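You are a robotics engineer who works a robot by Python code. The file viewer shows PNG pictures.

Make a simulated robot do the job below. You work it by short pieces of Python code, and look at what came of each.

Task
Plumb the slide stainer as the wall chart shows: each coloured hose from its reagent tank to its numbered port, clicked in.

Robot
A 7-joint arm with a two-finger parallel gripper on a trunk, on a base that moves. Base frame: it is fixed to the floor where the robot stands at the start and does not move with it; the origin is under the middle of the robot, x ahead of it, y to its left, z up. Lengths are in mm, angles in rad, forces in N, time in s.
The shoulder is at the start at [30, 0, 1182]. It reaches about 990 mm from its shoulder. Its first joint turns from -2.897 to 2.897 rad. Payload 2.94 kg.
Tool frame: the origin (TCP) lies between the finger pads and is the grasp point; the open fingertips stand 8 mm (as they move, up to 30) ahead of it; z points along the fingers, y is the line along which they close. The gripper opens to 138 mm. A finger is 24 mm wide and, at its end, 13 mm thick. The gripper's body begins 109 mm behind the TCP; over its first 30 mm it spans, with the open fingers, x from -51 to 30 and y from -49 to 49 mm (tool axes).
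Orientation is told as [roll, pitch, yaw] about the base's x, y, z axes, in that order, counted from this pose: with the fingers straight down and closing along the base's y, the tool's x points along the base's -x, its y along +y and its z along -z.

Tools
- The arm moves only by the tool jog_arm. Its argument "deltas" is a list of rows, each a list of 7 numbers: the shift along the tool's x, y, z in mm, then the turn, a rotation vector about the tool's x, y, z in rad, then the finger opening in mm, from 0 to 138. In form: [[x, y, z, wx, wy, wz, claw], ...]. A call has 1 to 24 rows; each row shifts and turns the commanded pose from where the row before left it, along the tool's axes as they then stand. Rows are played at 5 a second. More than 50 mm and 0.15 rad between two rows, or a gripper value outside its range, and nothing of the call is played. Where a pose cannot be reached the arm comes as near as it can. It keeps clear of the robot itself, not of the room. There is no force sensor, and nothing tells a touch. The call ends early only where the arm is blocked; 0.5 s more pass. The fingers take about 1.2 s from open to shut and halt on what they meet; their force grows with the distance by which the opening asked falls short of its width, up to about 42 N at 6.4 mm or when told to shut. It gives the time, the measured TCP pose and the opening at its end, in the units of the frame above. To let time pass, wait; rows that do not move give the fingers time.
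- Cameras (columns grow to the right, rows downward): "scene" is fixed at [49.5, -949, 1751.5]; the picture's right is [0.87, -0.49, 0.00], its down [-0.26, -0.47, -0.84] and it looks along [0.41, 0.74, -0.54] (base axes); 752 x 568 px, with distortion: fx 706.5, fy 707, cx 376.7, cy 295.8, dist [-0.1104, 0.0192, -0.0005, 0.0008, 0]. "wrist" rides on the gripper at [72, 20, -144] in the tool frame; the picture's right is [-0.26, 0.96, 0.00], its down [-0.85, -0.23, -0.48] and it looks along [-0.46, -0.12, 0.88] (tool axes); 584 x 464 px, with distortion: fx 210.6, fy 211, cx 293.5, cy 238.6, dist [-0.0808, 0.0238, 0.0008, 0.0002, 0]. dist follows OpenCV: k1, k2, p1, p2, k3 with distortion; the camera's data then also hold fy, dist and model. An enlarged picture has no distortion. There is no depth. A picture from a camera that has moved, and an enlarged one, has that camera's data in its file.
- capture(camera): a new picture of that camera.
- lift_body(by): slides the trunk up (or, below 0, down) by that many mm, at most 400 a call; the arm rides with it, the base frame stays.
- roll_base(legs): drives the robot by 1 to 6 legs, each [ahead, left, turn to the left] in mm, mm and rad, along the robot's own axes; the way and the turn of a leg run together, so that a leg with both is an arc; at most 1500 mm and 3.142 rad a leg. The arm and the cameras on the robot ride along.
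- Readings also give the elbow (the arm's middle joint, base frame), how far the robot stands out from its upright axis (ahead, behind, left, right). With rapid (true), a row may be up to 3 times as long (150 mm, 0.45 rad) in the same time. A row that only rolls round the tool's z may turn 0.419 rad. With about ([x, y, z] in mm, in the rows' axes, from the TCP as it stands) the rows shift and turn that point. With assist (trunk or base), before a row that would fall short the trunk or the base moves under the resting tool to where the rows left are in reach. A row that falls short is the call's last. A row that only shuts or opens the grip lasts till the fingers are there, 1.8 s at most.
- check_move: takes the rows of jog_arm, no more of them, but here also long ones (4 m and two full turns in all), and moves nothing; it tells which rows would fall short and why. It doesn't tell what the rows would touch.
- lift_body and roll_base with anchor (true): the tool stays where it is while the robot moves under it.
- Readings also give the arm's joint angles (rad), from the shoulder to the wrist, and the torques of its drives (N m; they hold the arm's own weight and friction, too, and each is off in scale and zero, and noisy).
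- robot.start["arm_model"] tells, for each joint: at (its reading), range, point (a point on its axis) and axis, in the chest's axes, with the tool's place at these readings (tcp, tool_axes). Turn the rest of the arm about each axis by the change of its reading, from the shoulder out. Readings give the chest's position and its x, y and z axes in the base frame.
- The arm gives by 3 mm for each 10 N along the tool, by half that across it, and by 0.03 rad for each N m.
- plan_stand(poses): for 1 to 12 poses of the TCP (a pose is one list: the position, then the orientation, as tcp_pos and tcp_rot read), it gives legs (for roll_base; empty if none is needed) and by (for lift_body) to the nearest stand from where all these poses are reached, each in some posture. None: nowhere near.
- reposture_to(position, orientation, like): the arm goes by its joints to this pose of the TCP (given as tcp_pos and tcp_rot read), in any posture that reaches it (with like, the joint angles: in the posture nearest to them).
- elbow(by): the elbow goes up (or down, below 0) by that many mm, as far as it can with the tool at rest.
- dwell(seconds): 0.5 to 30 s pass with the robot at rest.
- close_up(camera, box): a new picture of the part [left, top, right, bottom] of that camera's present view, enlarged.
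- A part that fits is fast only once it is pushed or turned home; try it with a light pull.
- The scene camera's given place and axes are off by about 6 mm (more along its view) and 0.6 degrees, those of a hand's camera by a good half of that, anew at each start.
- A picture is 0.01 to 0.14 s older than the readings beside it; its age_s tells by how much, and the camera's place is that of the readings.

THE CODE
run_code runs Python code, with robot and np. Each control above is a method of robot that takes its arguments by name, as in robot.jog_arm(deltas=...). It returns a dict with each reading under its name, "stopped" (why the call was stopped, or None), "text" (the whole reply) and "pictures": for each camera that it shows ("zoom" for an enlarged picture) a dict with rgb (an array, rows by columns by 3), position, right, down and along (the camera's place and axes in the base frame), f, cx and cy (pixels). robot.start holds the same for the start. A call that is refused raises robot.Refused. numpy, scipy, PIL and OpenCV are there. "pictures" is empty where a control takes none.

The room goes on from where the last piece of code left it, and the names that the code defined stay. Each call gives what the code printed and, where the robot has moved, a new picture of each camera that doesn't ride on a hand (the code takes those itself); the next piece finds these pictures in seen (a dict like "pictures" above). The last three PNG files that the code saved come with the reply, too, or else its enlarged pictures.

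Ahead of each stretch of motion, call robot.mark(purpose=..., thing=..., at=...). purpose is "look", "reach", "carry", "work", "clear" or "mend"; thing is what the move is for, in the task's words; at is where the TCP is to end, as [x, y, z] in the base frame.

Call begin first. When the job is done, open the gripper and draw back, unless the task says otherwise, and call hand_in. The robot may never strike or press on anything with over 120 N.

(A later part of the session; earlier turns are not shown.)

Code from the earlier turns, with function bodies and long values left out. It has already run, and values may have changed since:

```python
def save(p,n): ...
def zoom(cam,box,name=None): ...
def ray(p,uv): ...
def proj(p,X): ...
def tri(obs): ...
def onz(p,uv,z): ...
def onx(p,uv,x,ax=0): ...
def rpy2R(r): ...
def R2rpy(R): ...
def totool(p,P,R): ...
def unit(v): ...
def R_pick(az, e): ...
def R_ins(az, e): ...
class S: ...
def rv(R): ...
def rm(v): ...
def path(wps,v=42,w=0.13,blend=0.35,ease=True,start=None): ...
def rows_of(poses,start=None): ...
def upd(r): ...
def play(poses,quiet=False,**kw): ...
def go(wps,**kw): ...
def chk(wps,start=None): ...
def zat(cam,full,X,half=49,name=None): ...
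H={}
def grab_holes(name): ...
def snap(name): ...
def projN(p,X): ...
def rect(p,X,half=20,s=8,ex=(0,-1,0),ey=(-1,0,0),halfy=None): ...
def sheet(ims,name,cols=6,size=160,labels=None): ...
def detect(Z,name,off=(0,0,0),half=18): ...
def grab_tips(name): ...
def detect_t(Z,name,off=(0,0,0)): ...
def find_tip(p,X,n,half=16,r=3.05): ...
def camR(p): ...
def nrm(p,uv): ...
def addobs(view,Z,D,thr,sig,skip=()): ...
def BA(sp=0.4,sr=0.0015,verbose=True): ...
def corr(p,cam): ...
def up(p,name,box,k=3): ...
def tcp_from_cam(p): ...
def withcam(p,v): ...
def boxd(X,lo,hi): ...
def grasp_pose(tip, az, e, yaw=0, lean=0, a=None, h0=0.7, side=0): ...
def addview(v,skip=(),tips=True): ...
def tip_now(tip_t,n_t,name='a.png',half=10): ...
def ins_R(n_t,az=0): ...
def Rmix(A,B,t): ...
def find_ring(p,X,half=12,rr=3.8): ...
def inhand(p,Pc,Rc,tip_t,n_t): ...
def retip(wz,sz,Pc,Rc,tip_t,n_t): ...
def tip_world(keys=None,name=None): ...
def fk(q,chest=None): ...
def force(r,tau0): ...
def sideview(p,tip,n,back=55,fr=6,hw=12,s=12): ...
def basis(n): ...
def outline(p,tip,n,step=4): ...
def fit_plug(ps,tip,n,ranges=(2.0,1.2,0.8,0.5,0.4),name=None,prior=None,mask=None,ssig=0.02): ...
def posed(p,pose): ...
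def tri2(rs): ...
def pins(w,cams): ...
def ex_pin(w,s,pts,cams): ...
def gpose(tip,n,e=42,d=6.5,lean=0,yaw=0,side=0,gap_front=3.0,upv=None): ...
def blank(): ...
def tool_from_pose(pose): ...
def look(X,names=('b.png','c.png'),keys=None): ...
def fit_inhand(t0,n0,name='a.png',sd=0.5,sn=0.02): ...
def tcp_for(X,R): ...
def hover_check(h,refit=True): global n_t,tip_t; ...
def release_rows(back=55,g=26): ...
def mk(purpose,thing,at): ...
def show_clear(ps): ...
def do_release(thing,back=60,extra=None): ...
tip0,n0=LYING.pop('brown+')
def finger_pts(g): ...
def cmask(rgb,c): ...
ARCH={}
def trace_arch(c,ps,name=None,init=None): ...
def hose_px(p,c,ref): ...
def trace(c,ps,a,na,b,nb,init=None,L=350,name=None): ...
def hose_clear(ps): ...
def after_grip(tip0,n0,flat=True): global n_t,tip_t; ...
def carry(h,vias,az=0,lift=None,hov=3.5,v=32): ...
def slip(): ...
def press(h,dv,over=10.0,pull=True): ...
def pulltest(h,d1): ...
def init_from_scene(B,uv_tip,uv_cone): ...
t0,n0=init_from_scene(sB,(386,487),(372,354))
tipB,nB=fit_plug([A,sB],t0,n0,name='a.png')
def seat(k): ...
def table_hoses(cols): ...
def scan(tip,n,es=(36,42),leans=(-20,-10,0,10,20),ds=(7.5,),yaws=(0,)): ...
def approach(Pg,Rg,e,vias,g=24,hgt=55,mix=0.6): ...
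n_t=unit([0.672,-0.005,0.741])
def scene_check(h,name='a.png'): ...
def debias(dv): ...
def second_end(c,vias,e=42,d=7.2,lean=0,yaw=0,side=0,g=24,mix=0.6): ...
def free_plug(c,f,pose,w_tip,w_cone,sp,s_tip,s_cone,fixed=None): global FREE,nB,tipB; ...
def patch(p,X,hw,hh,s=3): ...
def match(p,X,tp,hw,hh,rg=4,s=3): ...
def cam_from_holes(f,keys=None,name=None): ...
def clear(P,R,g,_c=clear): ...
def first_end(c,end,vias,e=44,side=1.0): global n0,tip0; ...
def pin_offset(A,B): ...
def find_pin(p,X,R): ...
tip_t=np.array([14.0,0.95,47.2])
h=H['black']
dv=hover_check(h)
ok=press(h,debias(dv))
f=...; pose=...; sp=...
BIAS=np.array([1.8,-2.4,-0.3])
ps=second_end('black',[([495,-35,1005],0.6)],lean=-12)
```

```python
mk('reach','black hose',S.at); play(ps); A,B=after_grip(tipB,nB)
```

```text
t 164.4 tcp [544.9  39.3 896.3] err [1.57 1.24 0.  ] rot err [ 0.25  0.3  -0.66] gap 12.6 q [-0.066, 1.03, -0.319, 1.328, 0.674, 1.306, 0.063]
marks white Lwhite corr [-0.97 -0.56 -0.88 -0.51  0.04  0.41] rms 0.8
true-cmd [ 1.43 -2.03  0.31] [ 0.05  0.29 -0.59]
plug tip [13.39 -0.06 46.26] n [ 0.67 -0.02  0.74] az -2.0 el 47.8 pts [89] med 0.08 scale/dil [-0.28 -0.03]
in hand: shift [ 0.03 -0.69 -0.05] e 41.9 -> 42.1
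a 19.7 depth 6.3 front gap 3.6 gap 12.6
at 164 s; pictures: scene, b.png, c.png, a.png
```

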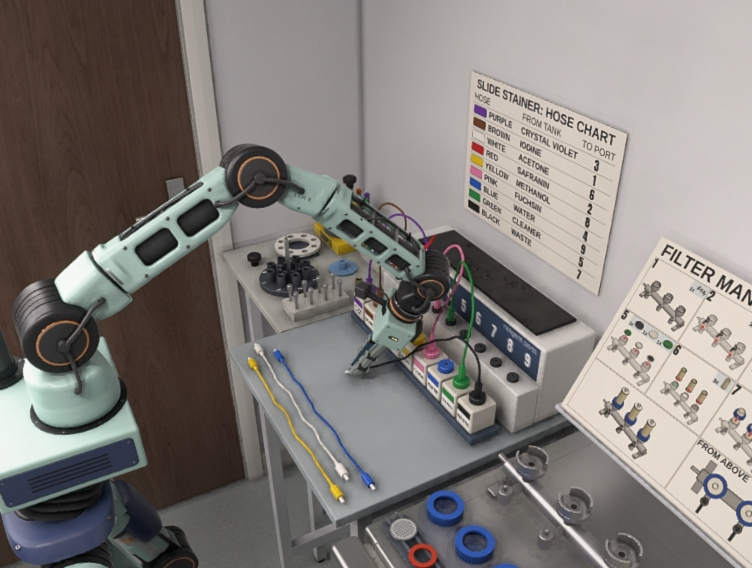

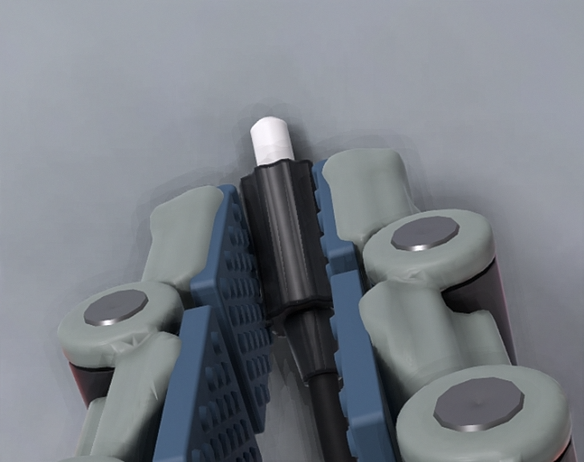

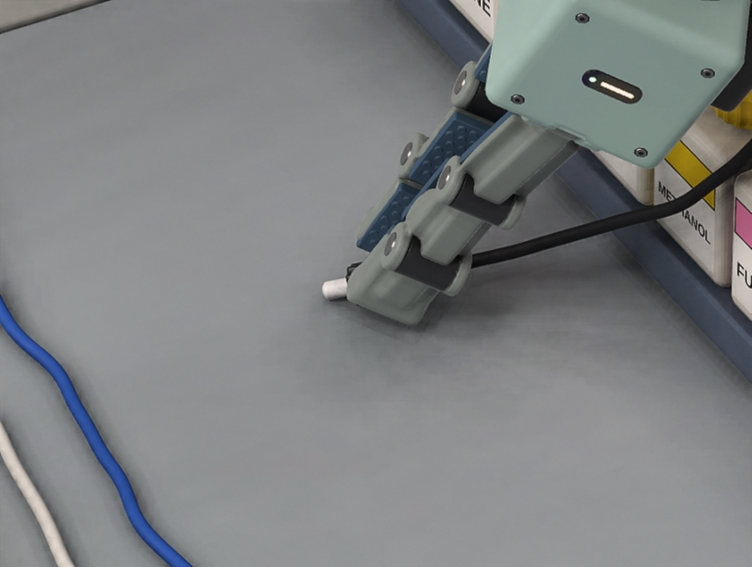

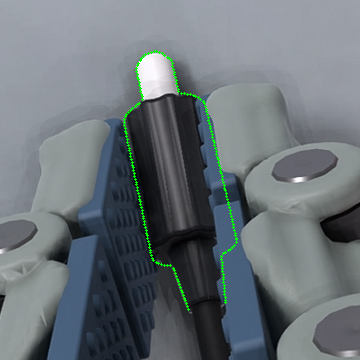

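```python
BIAS=np.array([0.6,-3.6,-1.3]); h=H['p7']
for az in(-12,-6,0,6):
    Ri=ins_R(n_t,az); print(az,end=' '); hose_clear([(tcp_for(h+[0,0,z],Ri),Ri,13) for z in(25,4,-11)])
ps=carry(h,[([522,15,960],0.35),([595,-88,998],0.92),([690,-102,990],1.0)],az=-6,lift=np.array([-14,0,40.]),hov=4.5,v=30)
mk('carry','black hose',S.at); play(ps); dv=hover_check(h); zoom('scene',[350,210,570,440],'a.png')
```

```text
-12 pi6 pi3 pi3
-6 gr2 gr7 pi9
0 gr3 gr2 gr6
6 gr1 gr3 gr4
17 [17.2, 45.1, 67.9, 76.3, 78.7, 79.6, 79.8, 75.9, 67.0, 61.4, 56.8, 43.2, 35.4, 46.3, 22.4, 20.1, 20.1]
pi28 re42 re55 re70 re86 re95 pi92 pi79 pi67 pi58 pi46 pi27 pi20 pi12 gr2 gr7 gr7
every row is in reach
t 168.2 tcp [ 702.3 -104.9 1011.7] err [ 0.95 -4.18 -0.91] rot err [ 0.36  0.21 -0.6 ] gap 12.6 q [0.283, 0.637, 0.136, 1.78, 0.869, 0.0, -0.946]
plug tip [13.49  0.21 46.28] n [ 0.67 -0.02  0.74] az -1.4 el 47.6 pts [90] med 0.09 scale/dil [-0.71 -0.02]
in hand: shift [ 0.11 -0.43  0.01] e 42.1 -> 42.4
marks yellow blue p6 p7 p8 Lblue Lgreen Lp3 Lp4 Lp5 corr [-0.73 -0.51  1.   -1.08  1.1  -0.65] rms 0.61
true-cmd [ 1.08 -5.27 -1.46] [ 0.31  0.22 -0.73]
tip-hole [ 0.26 -1.43  4.18] axis [ -0.45   0.79 -57.29]
at 168 s; pictures: scene, b.png, c.png, a.png
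```

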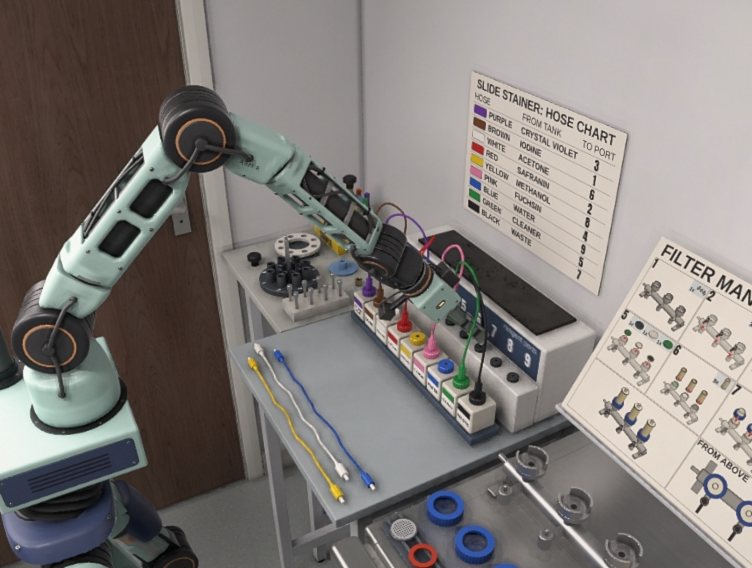

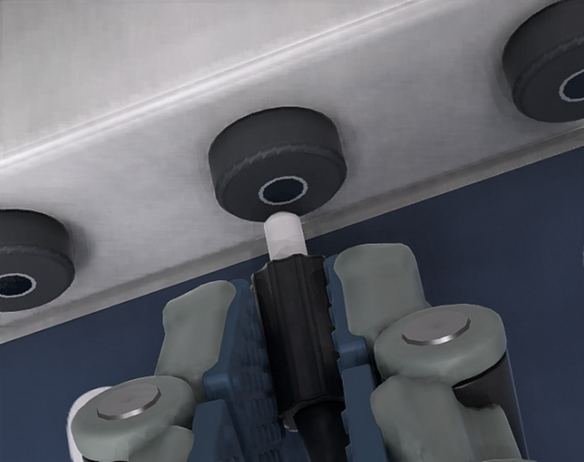

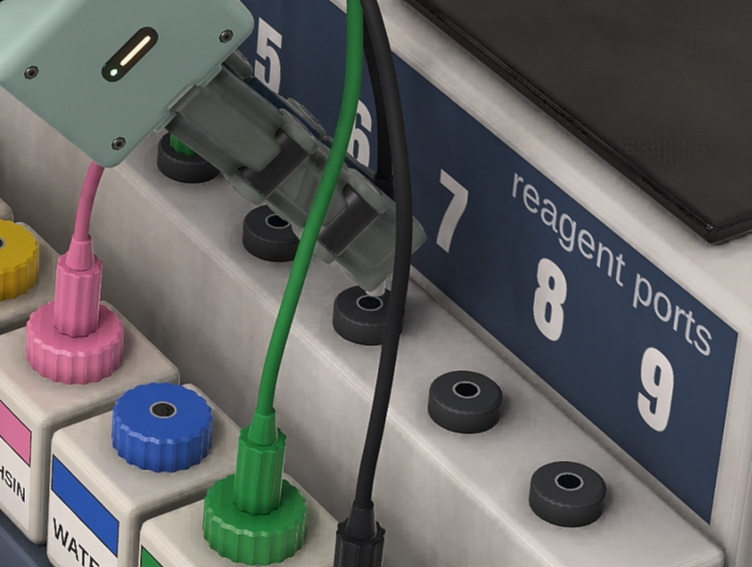

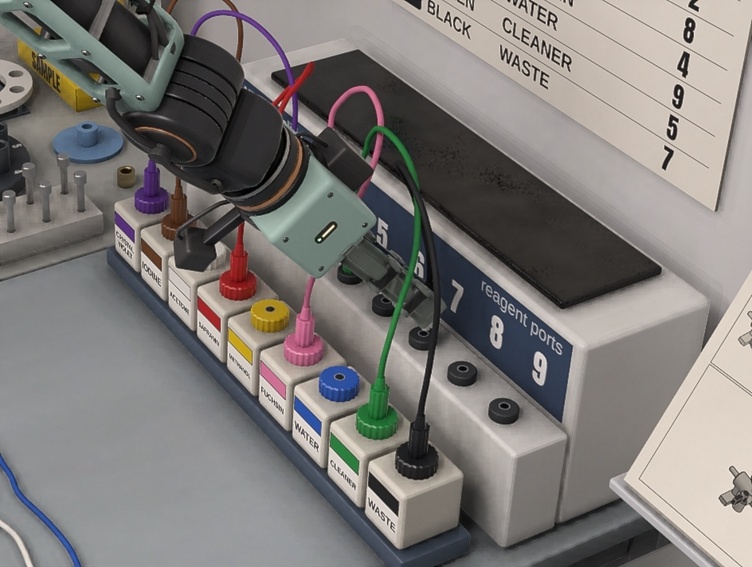

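```python
mk('work','black hose',S.at); ok=press(h,debias(dv))
if ok:
    seat('p7'); R_=S.R.copy(); P_=S.P.copy()
    do_release('black hose',back=55,extra=[([570,-88,1075],R_,24)])
    f=snap('v19'); sv=corr(zoom('scene',[350,210,570,440],'b.png'),'scene'); F=corr(f,'wrist'); save(f,'c.png')
    trace_arch('green',[sv,F],'a.png',init=ARCH['green']); trace_arch('pink',[sv,F],init=ARCH['pink'])
```

```text
t 169.6 tcp [ 701.7 -102.9  994.4] err [ 0.06 -3.57  7.47] rot err [-0.04 -0.55 -0.7 ] gap 12.6 q [0.367, 0.682, 0.253, 1.789, 0.824, -0.086, -0.951]
marks yellow blue p6 p8 Lpink Lblue Lgreen Lp3 Lp4 Lp9 corr [ 0.12 -0.61 -0.34 -1.82  2.05  0.03] rms 0.61
true-cmd [ 0.61 -4.96  8.11] [-0.01 -0.57 -0.81]
slip along -0.2 across 0.0 (match 0.59)
pressed: tip-hole [  0.67  -0.01 -11.38] F [  5.67   0.55 -16.1 ]
t 170.3 tcp [ 702.2 -103.   994.7] err [ 0.56 -3.67 -3.84] rot err [ 0.19  0.23 -0.58] gap 12.6 q [0.326, 0.67, 0.199, 1.785, 0.843, -0.049, -0.946]
marks yellow blue p6 p8 Lpink Lblue Lgreen Lp3 Lp4 Lp9 corr [-0.01 -0.25  0.47 -1.5   0.53 -0.6 ] rms 0.55
true-cmd [ 1.17 -5.07 -3.2 ] [ 0.16  0.29 -0.78]
slip along -0.1 across 0.0 (match 0.60)
pulled: tip-hole [  0.59   0.02 -11.53] F [-2.13  1.77  1.99]
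HOLDS
t 172.4 tcp [ 570.5  -87.4 1074.3] err [ 0.5  0.6 -0.7] rot err [ 0.2   0.28 -0.87] gap 24.5 q [0.62, 0.262, 0.466, 2.213, 0.761, -0.049, -0.857]
green len 348 [[649, -152, 981], [654, -154, 1018], [668, -149, 1051], [686, -135, 1080], [702, -112, 1103], [714, -82, 1119], [722, -47, 1113], [725, -24, 1086], [724, -10, 1052], [724, -6, 1016]]
pink len 349 [[649, -52, 981], [655, -57, 1017], [672, -63, 1050], [695, -63, 1078], [720, -51, 1101], [738, -22, 1115], [743, 13, 1112], [737, 39, 1088], [731, 45, 1052], [725, 45, 1016]]
at 172 s; pictures: scene, b.png, c.png, a.png
```

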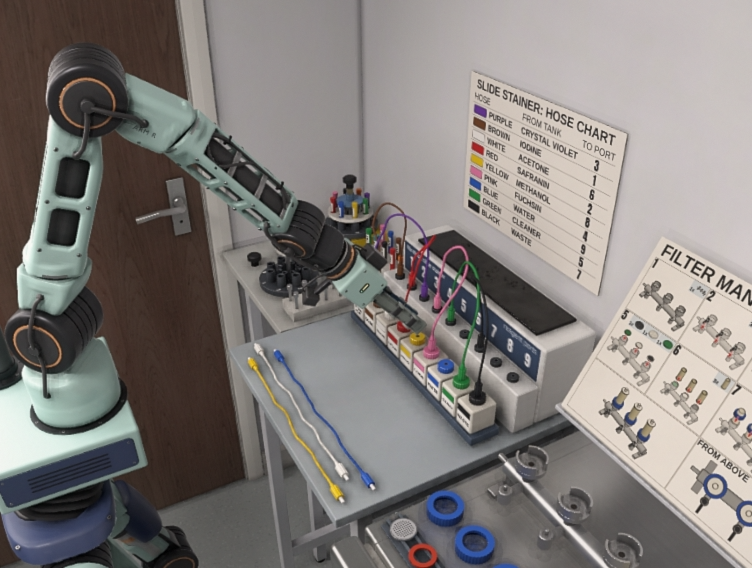

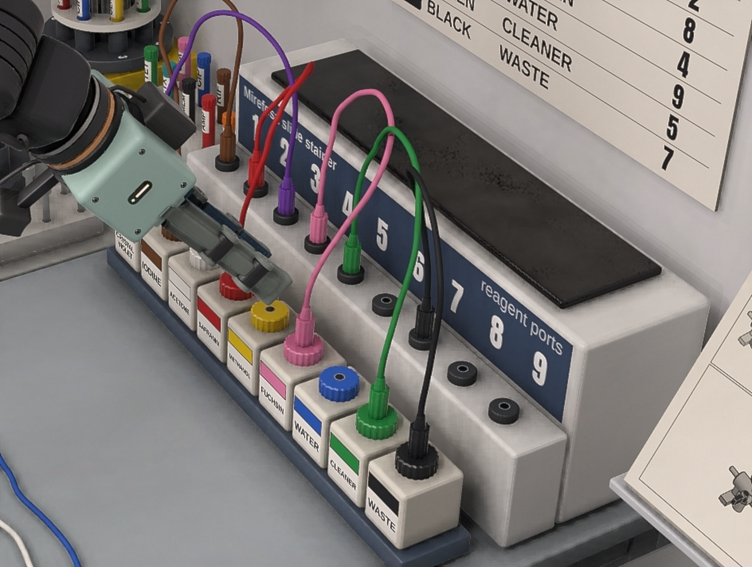

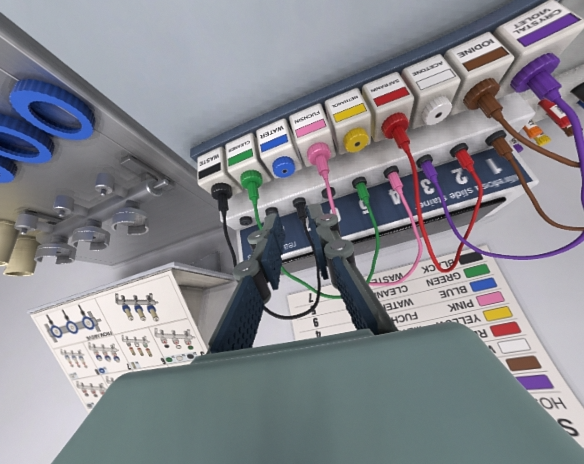

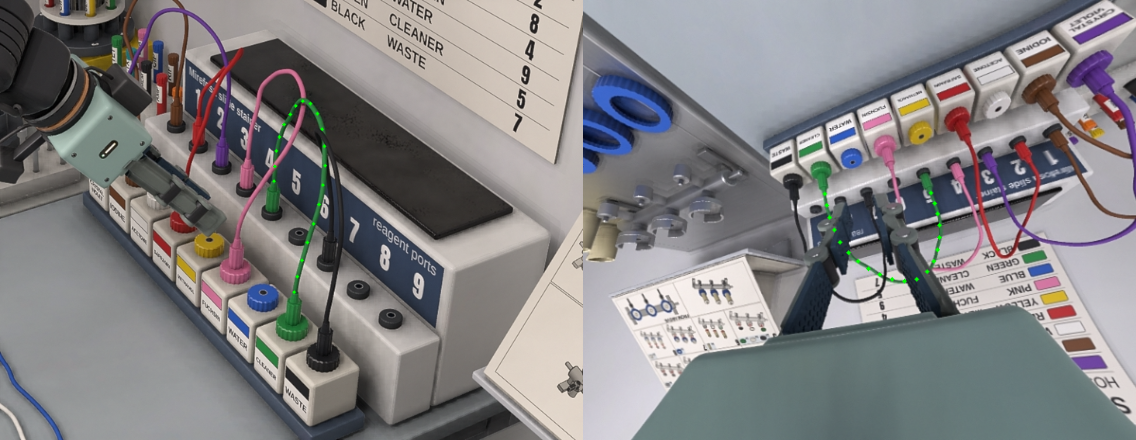

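```python
_hp=hose_px; MAN={}
def hose_px(p,c,ref): return np.array(MAN[id(p)],float) if id(p) in MAN else _hp(p,c,ref)
MAN[id(sv)]=[(420,425),(424,402),(428,380),(432,350),(436,320),(438,270),(436,245),(432,220),(420,180),(405,152),(398,148),(425,300),(426,260),(420,210),(408,170)]
MAN[id(F)]=[(226,212),(229,235),(235,258),(268,310),(276,315),(285,317),(295,316),(305,313),(318,298),(321,280),(316,255),(309,235)]
trace_arch('black',[sv,F],'a.png'); MAN.clear()
pose=cam_from_holes(f); Pt,Rt=tool_from_pose(pose); print(Pt-S.P,np.degrees(rv(Rt@S.R.T)))
def resync(dP,drot):
    S.P=S.P+dP; S.R=rm(np.radians(drot))@S.R
resync(0.5*(Pt-S.P)+0.5*np.array([0.9,-2.9,-1.0]),[0.17,0.22,-0.75]); BIAS=np.zeros(3)
ps=first_end('blue','+',[([455,70,1010],0.6)],side=1.8)
mk('reach','blue hose',S.at); play(ps); A,B=after_grip(tip0,n0)
```

```text
black len 347 [[649, -202, 981], [654, -201, 1018], [659, -198, 1054], [664, -189, 1089], [670, -169, 1119], [681, -137, 1132], [696, -108, 1119], [711, -98, 1087], [720, -100, 1052], [723, -104, 1016]]
marks white yellow blue p9 Lpurple Lwhite Lred Lyellow Lpink Lblue Lgreen Lblack Lp1 Lp2 Lp3 corr [ 1.58  0.74 -0.44 -0.67 -0.54  0.69] rms 0.3
[ 1.28 -1.52 -1.54] [ 0.23  0.22 -0.76]
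{'table': 1.0, 'tray': 159.1, 'tank': 147.7, 'cap': 159.2, 'shelf': 228.7, 'body': 276.7, 'plugs': 14.9, 'seated': 99.0, 'hoses': 2.0}
22 [91.6, 93.0, 97.8, 99.0, 99.0, 99.0, 99.0, 99.0, 99.0, 99.0, 99.0, 97.2, 87.2, 77.4, 67.8, 56.4, 31.1, 10.7, 4.4, 1.0, 1.0, 1.0]
pi71 pi79 pi90 re103 re108 re116 re125 re136 re148 re157 re161 re160 re159 re161 re164 re170 re175 re175 re175 re175 re175 re175
every row is in reach
t 177.6 tcp [422.5 155.5 887.5] err [-2.17  2.96 -0.8 ] rot err [0.24 0.   0.05] gap 12.5 q [-0.141, 0.822, -0.281, 2.11, 1.386, 1.037, 0.255]
marks  corr [ 0.5 -0.2  0.   0.   0.   0. ] rms None
true-cmd [-0.3  -0.11  0.52] [ 0.25  0.02 -0.02]
plug tip [13.17  1.1  46.55] n [0.7  0.02 0.72] az 1.8 el 45.8 pts [92] med 0.1 scale/dil [ 0.53 -0.01]
in hand: shift [-0.58  0.47 -0.16] e 43.8 -> 44.2
a 20.0 depth 4.9 front gap 3.2 gap 12.5
at 178 s; pictures: scene, b.png, c.png, a.png
```

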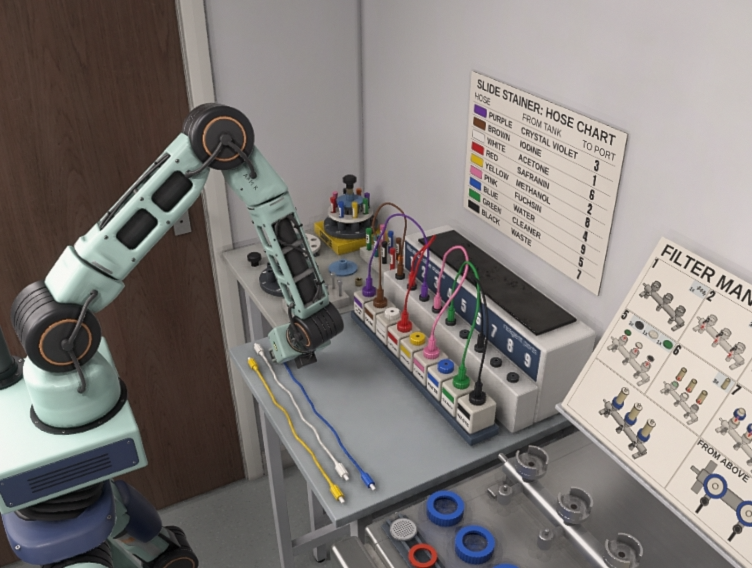

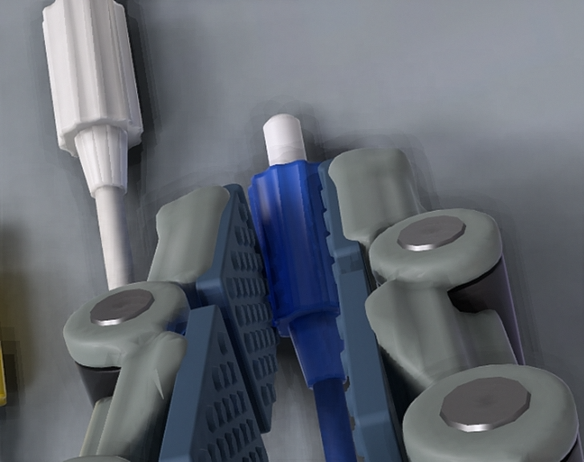

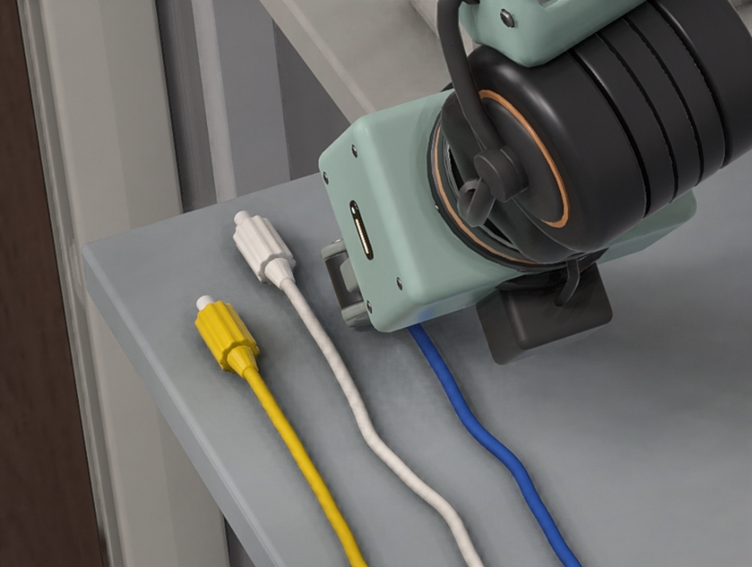

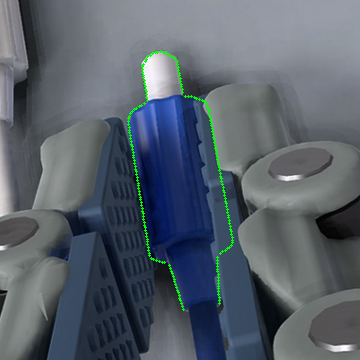

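```python
h=H['blue']
ps=carry(h,[([490,115,950],0.42),([570,20,985],0.85),([610,-75,985],1.0)],az=-18,lift=np.array([4,-12,32.]),hov=4.5)
print([int(np.hypot(*(p+r@tip_t-[423,-240,0])[:2])) for p,r,g in ps])
mk('carry','blue hose',S.at); play(ps); dv=hover_check(h); zoom('scene',[280,290,540,520],'a.png')
```

```text
21 [15.6, 37.1, 48.6, 58.7, 68.9, 79.5, 89.5, 98.8, 99.0, 98.1, 93.2, 89.0, 80.8, 74.6, 73.2, 62.9, 46.6, 33.8, 25.4, 21.2, 18.4]
re173 re163 re152 re144 re138 re134 re133 re133 re128 re115 re103 re92 re81 re71 re65 pi61 pi40 pi24 pi22 pi19 pi19
every row is in reach
[429, 417, 407, 397, 388, 378, 369, 358, 348, 337, 327, 318, 309, 299, 287, 270, 256, 253, 263, 264, 264]
t 182.1 tcp [627.2 -93.9 994.9] err [-0.3   1.54  0.35] rot err [ 0.13 -0.12  0.08] gap 12.5 q [-0.269, 0.571, -0.408, 2.079, 0.073, -0.215, 0.23]
plug tip [13.22  1.09 46.6 ] n [0.7  0.02 0.71] az 1.6 el 45.3 pts [91] med 0.12 scale/dil [ 0.33 -0.03]
in hand: shift [0.05 0.46 0.05] e 44.2 -> 44.7
marks yellow blue p6 Lred Lyellow Lpink Lblue Lgreen Lblack corr [0.53 0.37 0.14 0.32 0.41 0.11] rms 0.27
true-cmd [-0.03 -0.03 -0.  ] [ 0.07 -0.18  0.1 ]
tip-hole [0.11 0.05 4.48] axis [ -0.35   0.07 -57.3 ]
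at 182 s; pictures: scene, b.png, c.png, a.png
```

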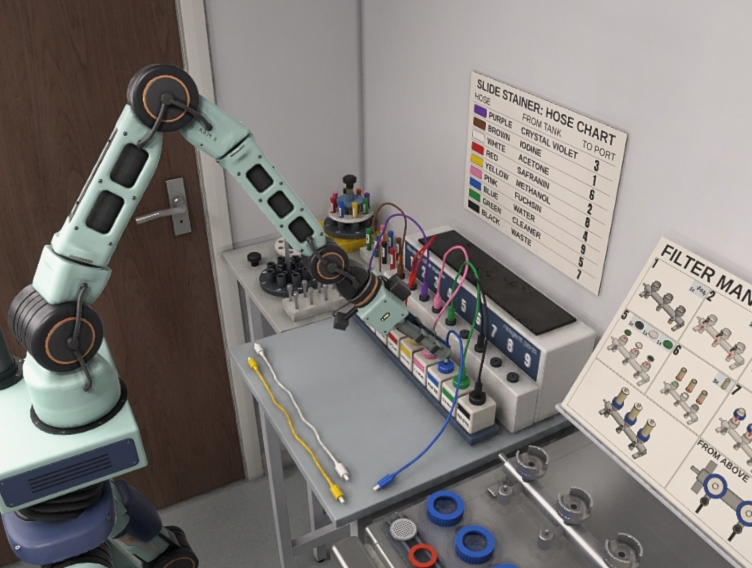

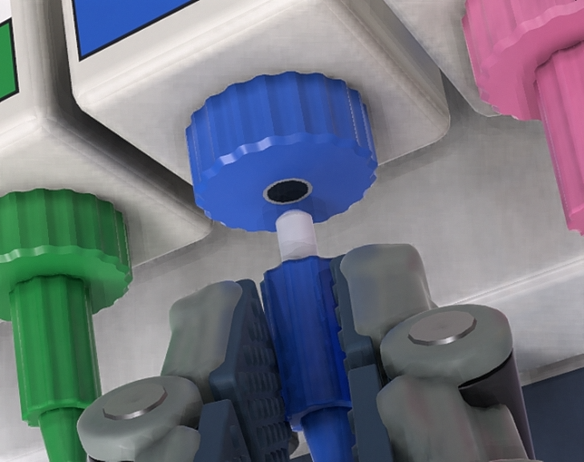

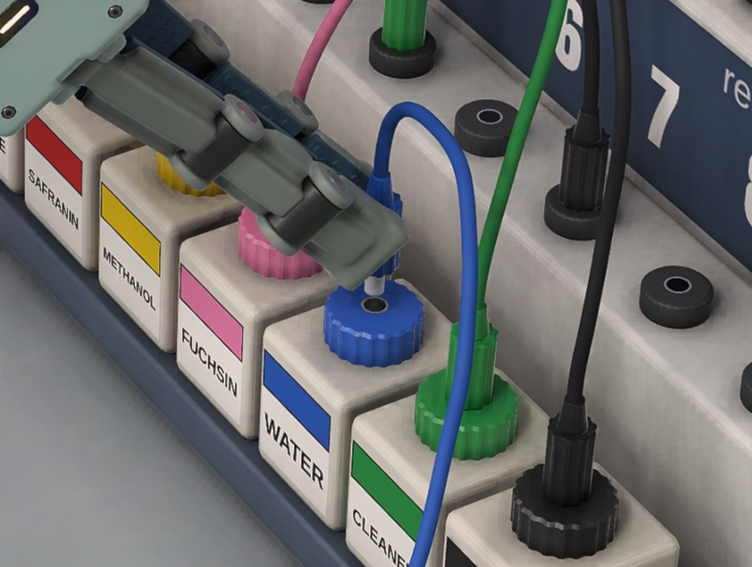

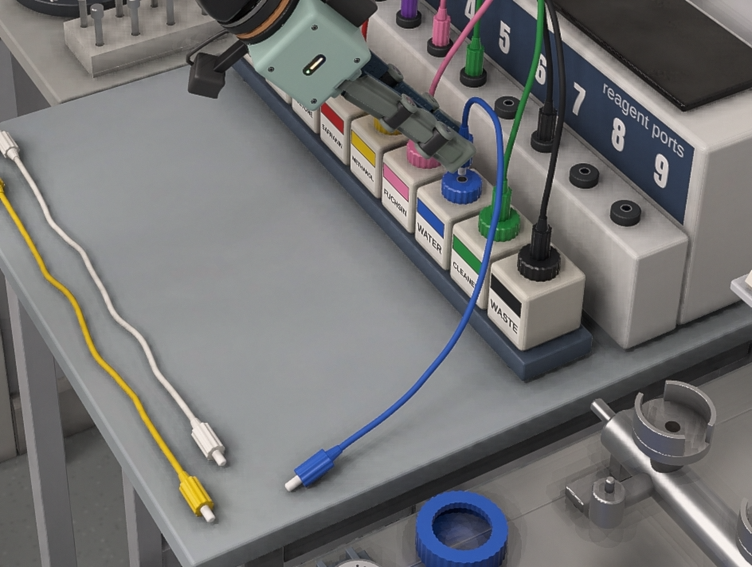

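```python
mk('work','blue hose',S.at); ok=press(h,debias(dv))
if ok:
    seat('blue'); R_=S.R.copy()
    Rv=ins_R(n_t,-45)@rm([0,np.radians(-0),0]); Rv=R_ins(-50,30)
    do_release('blue hose',back=55,extra=[([530,-110,1050],Rv,24)])
    f=snap('v20'); save(f,'a.png'); pose=cam_from_holes(f); sp=corr(zoom('scene',[330,410,480,523],'b.png'),'scene'); blank()
```

```text
t 183.4 tcp [628. -95. 979.] err [ 0.09  0.67 10.43] rot err [ 0.04 -1.11  0.11] gap 12.5 q [-0.255, 0.62, -0.391, 2.084, 0.079, -0.283, 0.241]
marks yellow p6 Lred Lyellow Lpink Lblue Lgreen Lblack corr [-0.08  0.17 -0.42  0.53  0.24 -0.06] rms 0.23
true-cmd [-0.21 -0.02  9.54] [-0.1  -1.22  0.1 ]
slip along -0.1 across -0.1 (match 0.62)
pressed: tip-hole [  1.1  -0.3 -11.4] F [  3.56  -1.04 -16.55]
t 184.1 tcp [628.5 -95.7 979.1] err [ 0.59 -0.03 -2.51] rot err [0.22 0.04 0.23] gap 12.5 q [-0.253, 0.607, -0.391, 2.073, 0.073, -0.243, 0.237]
marks yellow p6 Lred Lyellow Lpink Lblue Lgreen Lblack corr [ 1.25 -0.11 -0.23 -1.48 -0.05  1.35] rms 0.24
true-cmd [ 0.59 -0.21 -2.87] [0.2  0.16 0.11]
slip along -0.1 across -0.1 (match 0.60)
pulled: tip-hole [  0.89  -0.26 -11.35] F [-3.83  0.75  6.58]
HOLDS
t 186.6 tcp [ 529.6 -108.6 1050.7] err [-0.4  1.4  0.7] rot err [ 0.09 -0.05  0.04] gap 24.4 q [-0.901, 0.597, -1.141, 2.053, 0.389, 0.45, 0.496]
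marks yellow p6 Lyellow Lpink Lblue Lgreen Lblack corr [ 0.39  0.32  0.29 -2.3   0.41  0.95] rms 0.71
at 187 s; pictures: scene, a.png, b.png, z.png
```

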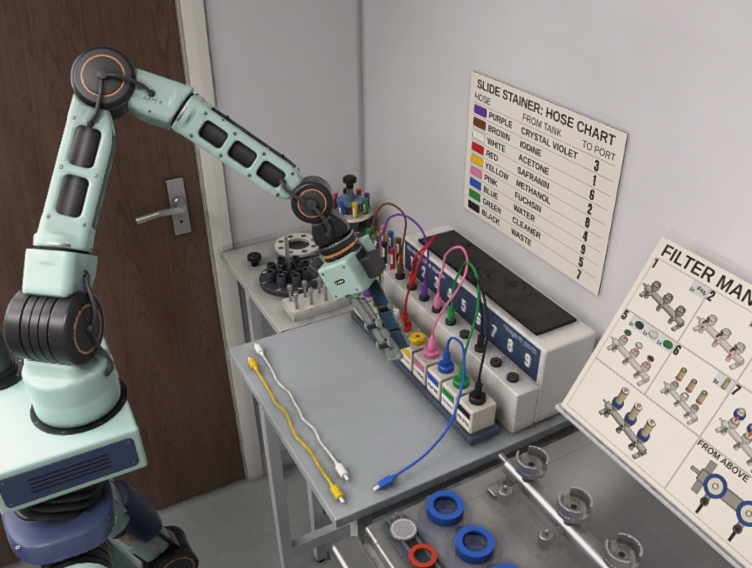

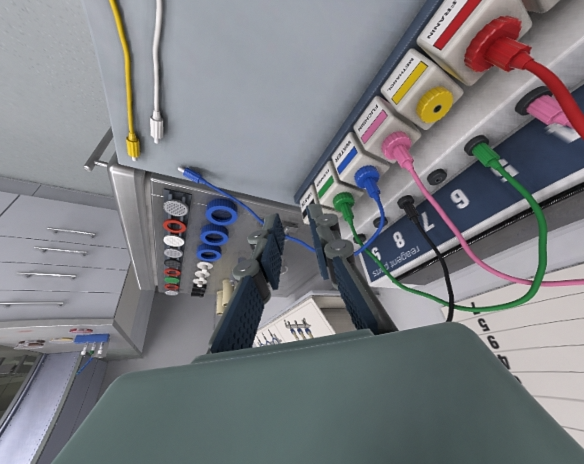

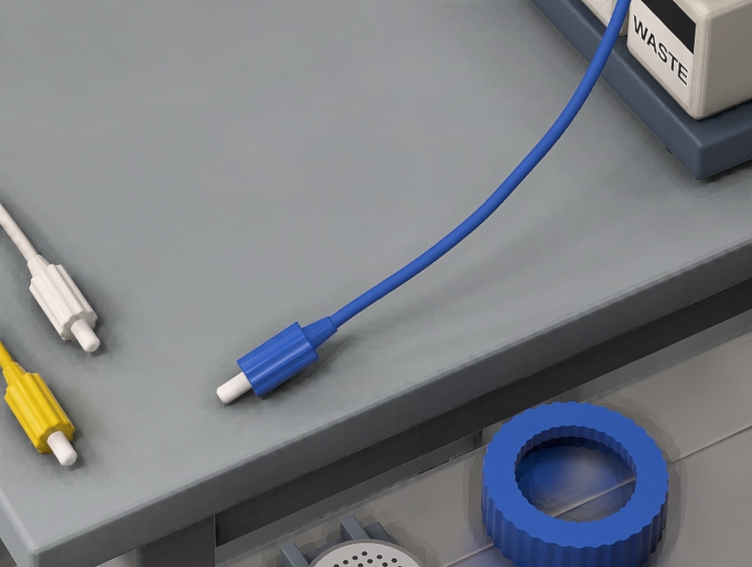

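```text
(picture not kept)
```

```python
free_plug('blue',f,pose,(179,168),(206,182),sp,(219,399),(337,320))
for e in(36,42):
  for lean in(-15,0,15):
    Pg,Rg=gpose(tipB,nB,e,7.0,lean,gap_front=4); print(e,lean,clear(Pg,Rg,24),np.degrees(R2rpy(Rg)))
    Ri=R_ins(20,e); chk([([470,-190,990],Rmix(S.R,Rg,0.7)),(Pg-Rg[:,2]*50,Rg),(Pg,Rg),(Pg+[0,0,50],Rg),([540,-250,1010],Rmix(Rg,R_ins(-30,e),0.6)),([600,-260,1030],R_ins(-30,e)),([700,-215,1010],Ri)])
```

```text
[ 423.53 -238.1   862.86] [0.8, 0.8] [ 466.38 -239.36  878.43] [0.7, 0.7] 45.6
plug tip [ 423.26 -237.75  863.34] n [-0.94  0.05 -0.34] az 177.2 el -19.7 pts [156, 150] med 0.07 scale/dil [-0.39  0.03  0.81 -0.03]
blue len 349 [[649, -102, 981], [650, -115, 1015], [644, -149, 1027], [631, -181, 1017], [613, -204, 994], [593, -223, 970], [567, -241, 951], [537, -253, 934], [507, -252, 912], [481, -243, 888]]
36 -15 {'table': 2.5, 'tray': 101.1, 'tank': 66.1, 'cap': 70.8, 'shelf': 122.5, 'body': 158.3, 'plugs': 44.2, 'seated': 72.0, 'hoses': 46.8} [16.79 32.5  11.57]
every row is in reach
36 0 {'table': 7.1, 'tray': 98.3, 'tank': 61.3, 'cap': 64.2, 'shelf': 119.7, 'body': 156.4, 'plugs': 42.4, 'seated': 60.1, 'hoses': 43.9} [-0.   34.29 -2.8 ]
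every row is in reach
36 15 {'table': 2.5, 'tray': 91.6, 'tank': 55.2, 'cap': 57.6, 'shelf': 113.6, 'body': 152.9, 'plugs': 42.0, 'seated': 49.9, 'hoses': 42.5} [-16.79  32.5  -17.18]
every row is in reach
42 -15 {'table': 3.1, 'tray': 115.1, 'tank': 79.5, 'cap': 85.7, 'shelf': 140.9, 'body': 171.6, 'plugs': 43.8, 'seated': 89.6, 'hoses': 46.3} [15.83 26.75  9.63]
every row is in reach
42 0 {'table': 7.8, 'tray': 112.5, 'tank': 75.2, 'cap': 79.8, 'shelf': 138.2, 'body': 169.7, 'plugs': 42.3, 'seated': 77.3, 'hoses': 43.7} [-0.   28.29 -2.8 ]
every row is in reach
42 15 {'table': 3.1, 'tray': 105.3, 'tank': 69.6, 'cap': 73.4, 'shelf': 131.1, 'body': 165.7, 'plugs': 42.3, 'seated': 66.8, 'hoses': 42.6} [-15.83  26.75 -15.24]
every row is in reach
at 187 s; pictures: scene, a.png, b.png
```

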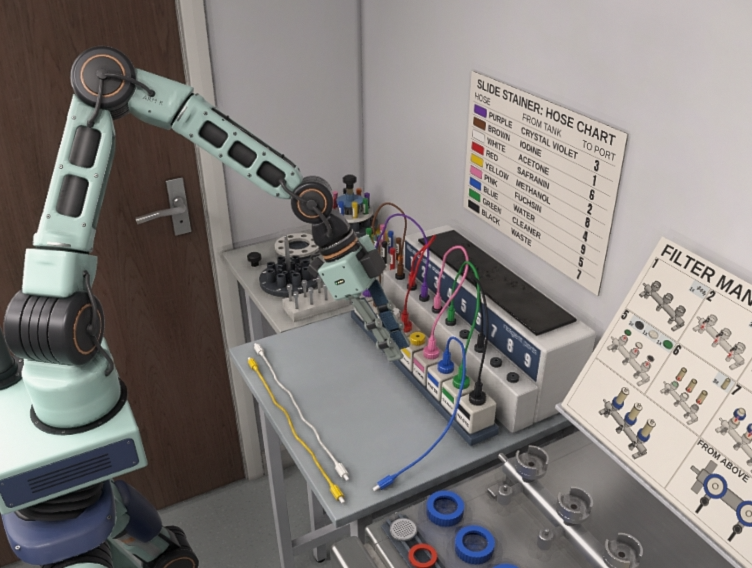

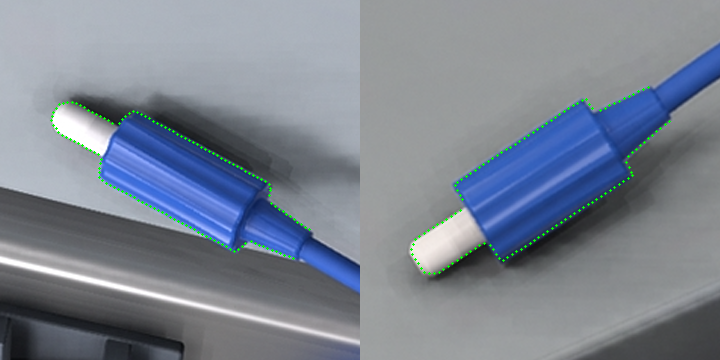

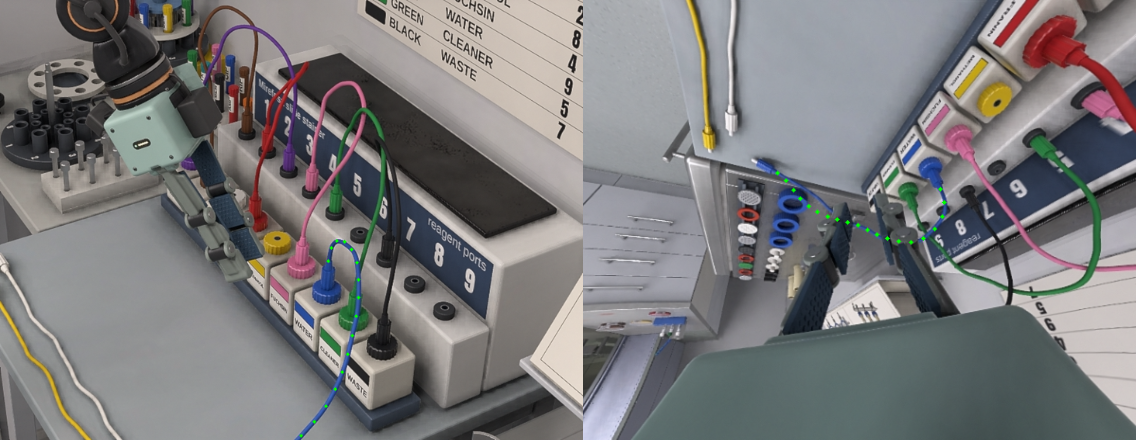

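```python
ps=second_end('blue',[([470,-185,1000],0.7)],lean=0,d=7.5)
mk('reach','blue hose',S.at); play(ps); A,B=after_grip(tipB,nB)
po=pin_offset(A,B)
X=S.Pt+S.Rt@tip_t; n=S.Rt@n_t; a=find_tip(A,X-3*n,n,8); b=find_tip(B,X-3*n,n,8); Y,e=tri([(A,a['uv']),(B,b['uv'])]); print(S.Rt.T@(Y+2.9*n-S.Pt),tip_t,e)
```

```text
{'table': 7.3, 'tray': 112.0, 'tank': 74.8, 'cap': 79.4, 'shelf': 137.8, 'body': 169.5, 'plugs': 42.3, 'seated': 77.0, 'hoses': 43.6}
17 [99.0, 99.0, 99.0, 99.0, 99.0, 99.0, 99.0, 99.0, 97.4, 83.4, 67.9, 37.6, 20.1, 11.3, 7.3, 7.3, 7.3]
fr89 fr98 fr104 fr107 fr103 fr96 fr89 fr80 fr69 fr53 fr40 fr22 fr14 fr13 fr12 fr12 fr7
every row is in reach
t 190.6 tcp [ 457.5 -238.9  897.3] err [-0.1   1.17  0.46] rot err [ 0.4  -0.06  0.12] gap 13.7 q [0.096, 1.094, -0.562, 1.285, 0.3, 1.332, -0.595]
marks  corr [ 0.5 -0.2  0.   0.   0.   0. ] rms None
true-cmd [ 0.22 -1.64  0.96] [ 0.2  -0.1   0.17]
plug tip [14.17  1.13 46.76] n [0.67 0.02 0.74] az 1.8 el 47.6 pts [90] med 0.09 scale/dil [ 0.6  -0.04]
in hand: shift [-0.13  0.5  -0.02] e 42.1 -> 42.4
a 20.6 depth 6.5 front gap 4.5 gap 13.7
pin off [ 0.48  0.3  -0.47] [0.3, 0.3]
pin off [ 0.46  0.02 -0.49] [0.4, 0.4]
[14.87  1.34 46.11] [14.17  1.13 46.76] [0.2, 0.2]
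at 191 s; pictures: scene, c.png, a.png, b.png
```

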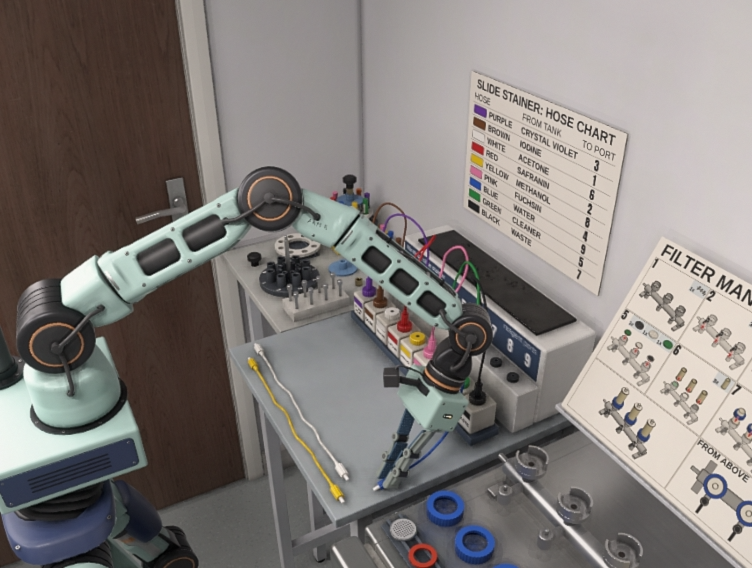

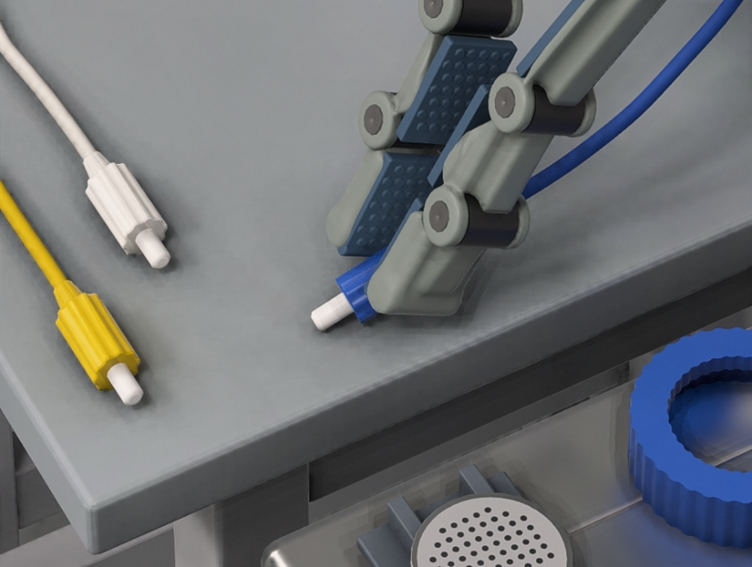

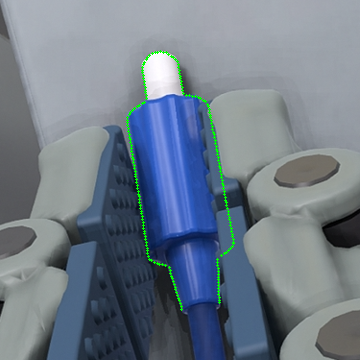

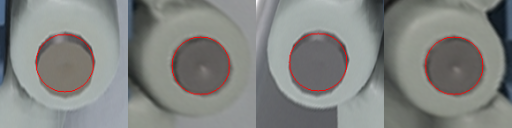

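```python
h=H['p9']
for az in(15,22,30,36):
    Ri=ins_R(n_t,az); print(az,end=' '); hose_clear([(tcp_for(h+[0,0,z],Ri),Ri,13) for z in(25,4,-11)])
ps=carry(h,[([490,-245,955],0.35),([610,-262,995],0.9),([690,-228,990],1.0)],az=30,lift=np.array([0,0,40.]),hov=4.5,v=32)
mk('carry','blue hose',S.at); play(ps); dv=hover_check(h); zoom('scene',[380,230,620,470],'a.png')
```

```text
15 bl3 bl3 bl1
22 bl1 bl1 bl2
30 bl9 bl6 bl5
36 bl13 bl12 bl11
17 [22.8, 52.1, 70.7, 87.2, 99.0, 99.0, 94.6, 87.6, 83.0, 73.6, 64.6, 52.2, 34.9, 35.0, 17.7, 15.0, 15.0]
bl69 bl84 bl92 bl101 bl105 bl109 bl112 bl98 bl85 bl73 bl59 bl37 bl19 bl12 bl7 bl7 bl6
every row is in reach
t 194.4 tcp [ 704.7 -215.4 1012.3] err [0.42 0.77 0.14] rot err [ 0.08  0.05 -0.05] gap 13.7 q [0.517, 0.855, -0.028, 1.347, 0.998, 0.789, -1.745]
plug tip [14.23  1.19 46.81] n [0.67 0.02 0.74] az 2.1 el 47.7 pts [88] med 0.07 scale/dil [0.32 0.01]
in hand: shift [0.05 0.56 0.05] e 42.4 -> 42.3
marks white yellow p8 p9 Lp1 Lp5 corr [-0.06  0.54 -0.23 -0.91 -0.88  1.21] rms 0.56
true-cmd [ 0.49 -0.56 -0.26] [0.13 0.03 0.08]
tip-hole [ 0.41 -0.39  4.18] axis [ -0.05   0.33 -57.3 ]
at 194 s; pictures: scene, b.png, c.png, a.png
```

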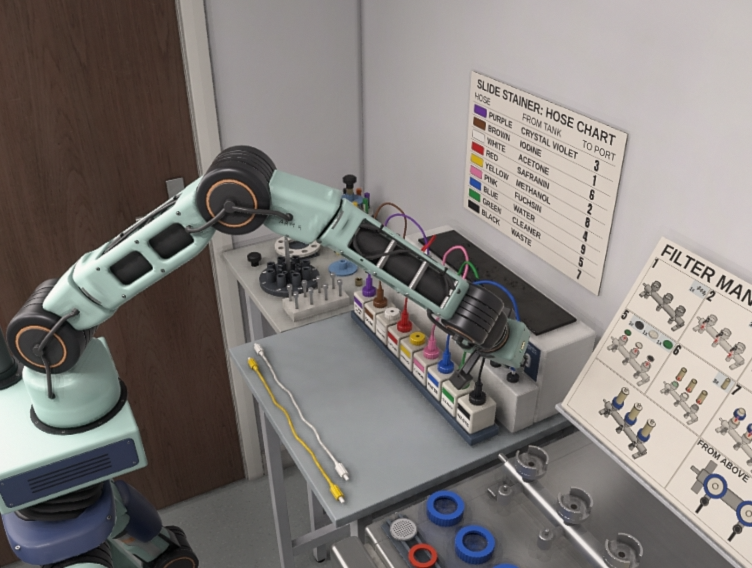

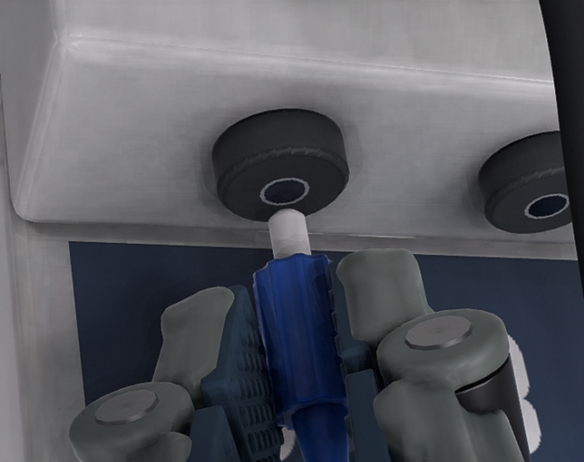

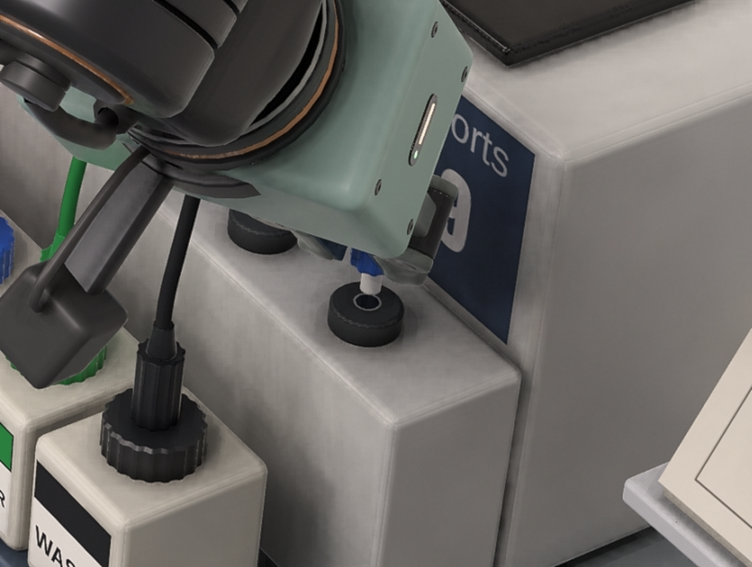

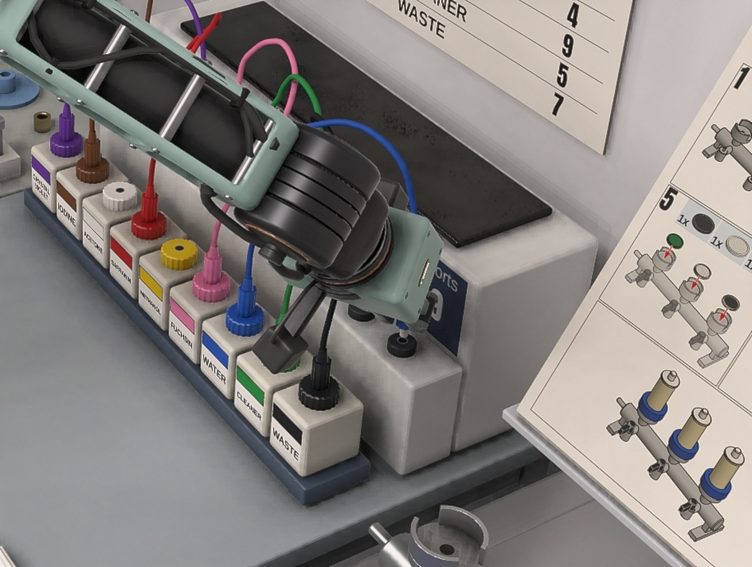

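```python
mk('work','blue hose',S.at); ok=press(h,debias(dv))
if ok:
    seat('p9'); R_=S.R.copy(); P_=S.P.copy()
    do_release('blue hose',back=55,extra=[([595,-265,1070],R_,24),([510,-140,1075],R_ins(15,32),24)])
    f=snap('v21'); sv=corr(zoom('scene',[350,210,570,440],'b.png'),'scene'); F=corr(f,'wrist'); save(f,'c.png')
    trace_arch('blue',[sv,F],'a.png')
```

```text
t 195.8 tcp [ 704.  -214.3  996.6] err [-0.35  1.22 10.12] rot err [ 0.38 -0.77  0.09] gap 13.7 q [0.536, 0.885, -0.002, 1.354, 1.026, 0.761, -1.796]
marks white yellow p8 Lblack Lp1 Lp5 corr [ 0.17 -0.52  0.66 -2.15  0.04  0.8 ] rms 0.8
true-cmd [-0.05 -0.77  9.38] [ 0.36 -0.68  0.1 ]
slip along 0.0 across 0.0 (match 0.70)
pressed: tip-hole [  0.48   0.25 -11.59] F [  1.85  -0.02 -14.26]
t 196.5 tcp [ 704.5 -214.1  996.9] err [ 0.15  1.42 -2.46] rot err [0.06 0.24 0.15] gap 13.7 q [0.525, 0.876, -0.012, 1.353, 1.005, 0.766, -1.77]
marks white yellow p8 Lp1 Lp5 corr [ 0.59 -0.42 -0.32 -1.55 -1.14  0.08] rms 0.7
true-cmd [ 0.69 -0.46 -3.2 ] [0.1 0.2 0.1]
slip along 0.0 across 0.0 (match 0.71)
pulled: tip-hole [  0.55   0.36 -11.62] F [-2.5   0.7   5.35]
HOLDS
t 199.5 tcp [ 510.4 -139.  1074.2] err [ 0.4  1.  -0.8] rot err [-0.07 -0.11  0.12] gap 24.4 q [0.393, 0.213, -0.094, 2.133, 0.853, 0.524, -1.442]
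blue len 349 [[649, -102, 981], [652, -105, 1018], [657, -108, 1054], [664, -113, 1090], [675, -128, 1121], [692, -157, 1134], [707, -187, 1121], [716, -202, 1089], [720, -207, 1053], [722, -206, 1016]]
at 200 s; pictures: scene, b.png, c.png, a.png
```

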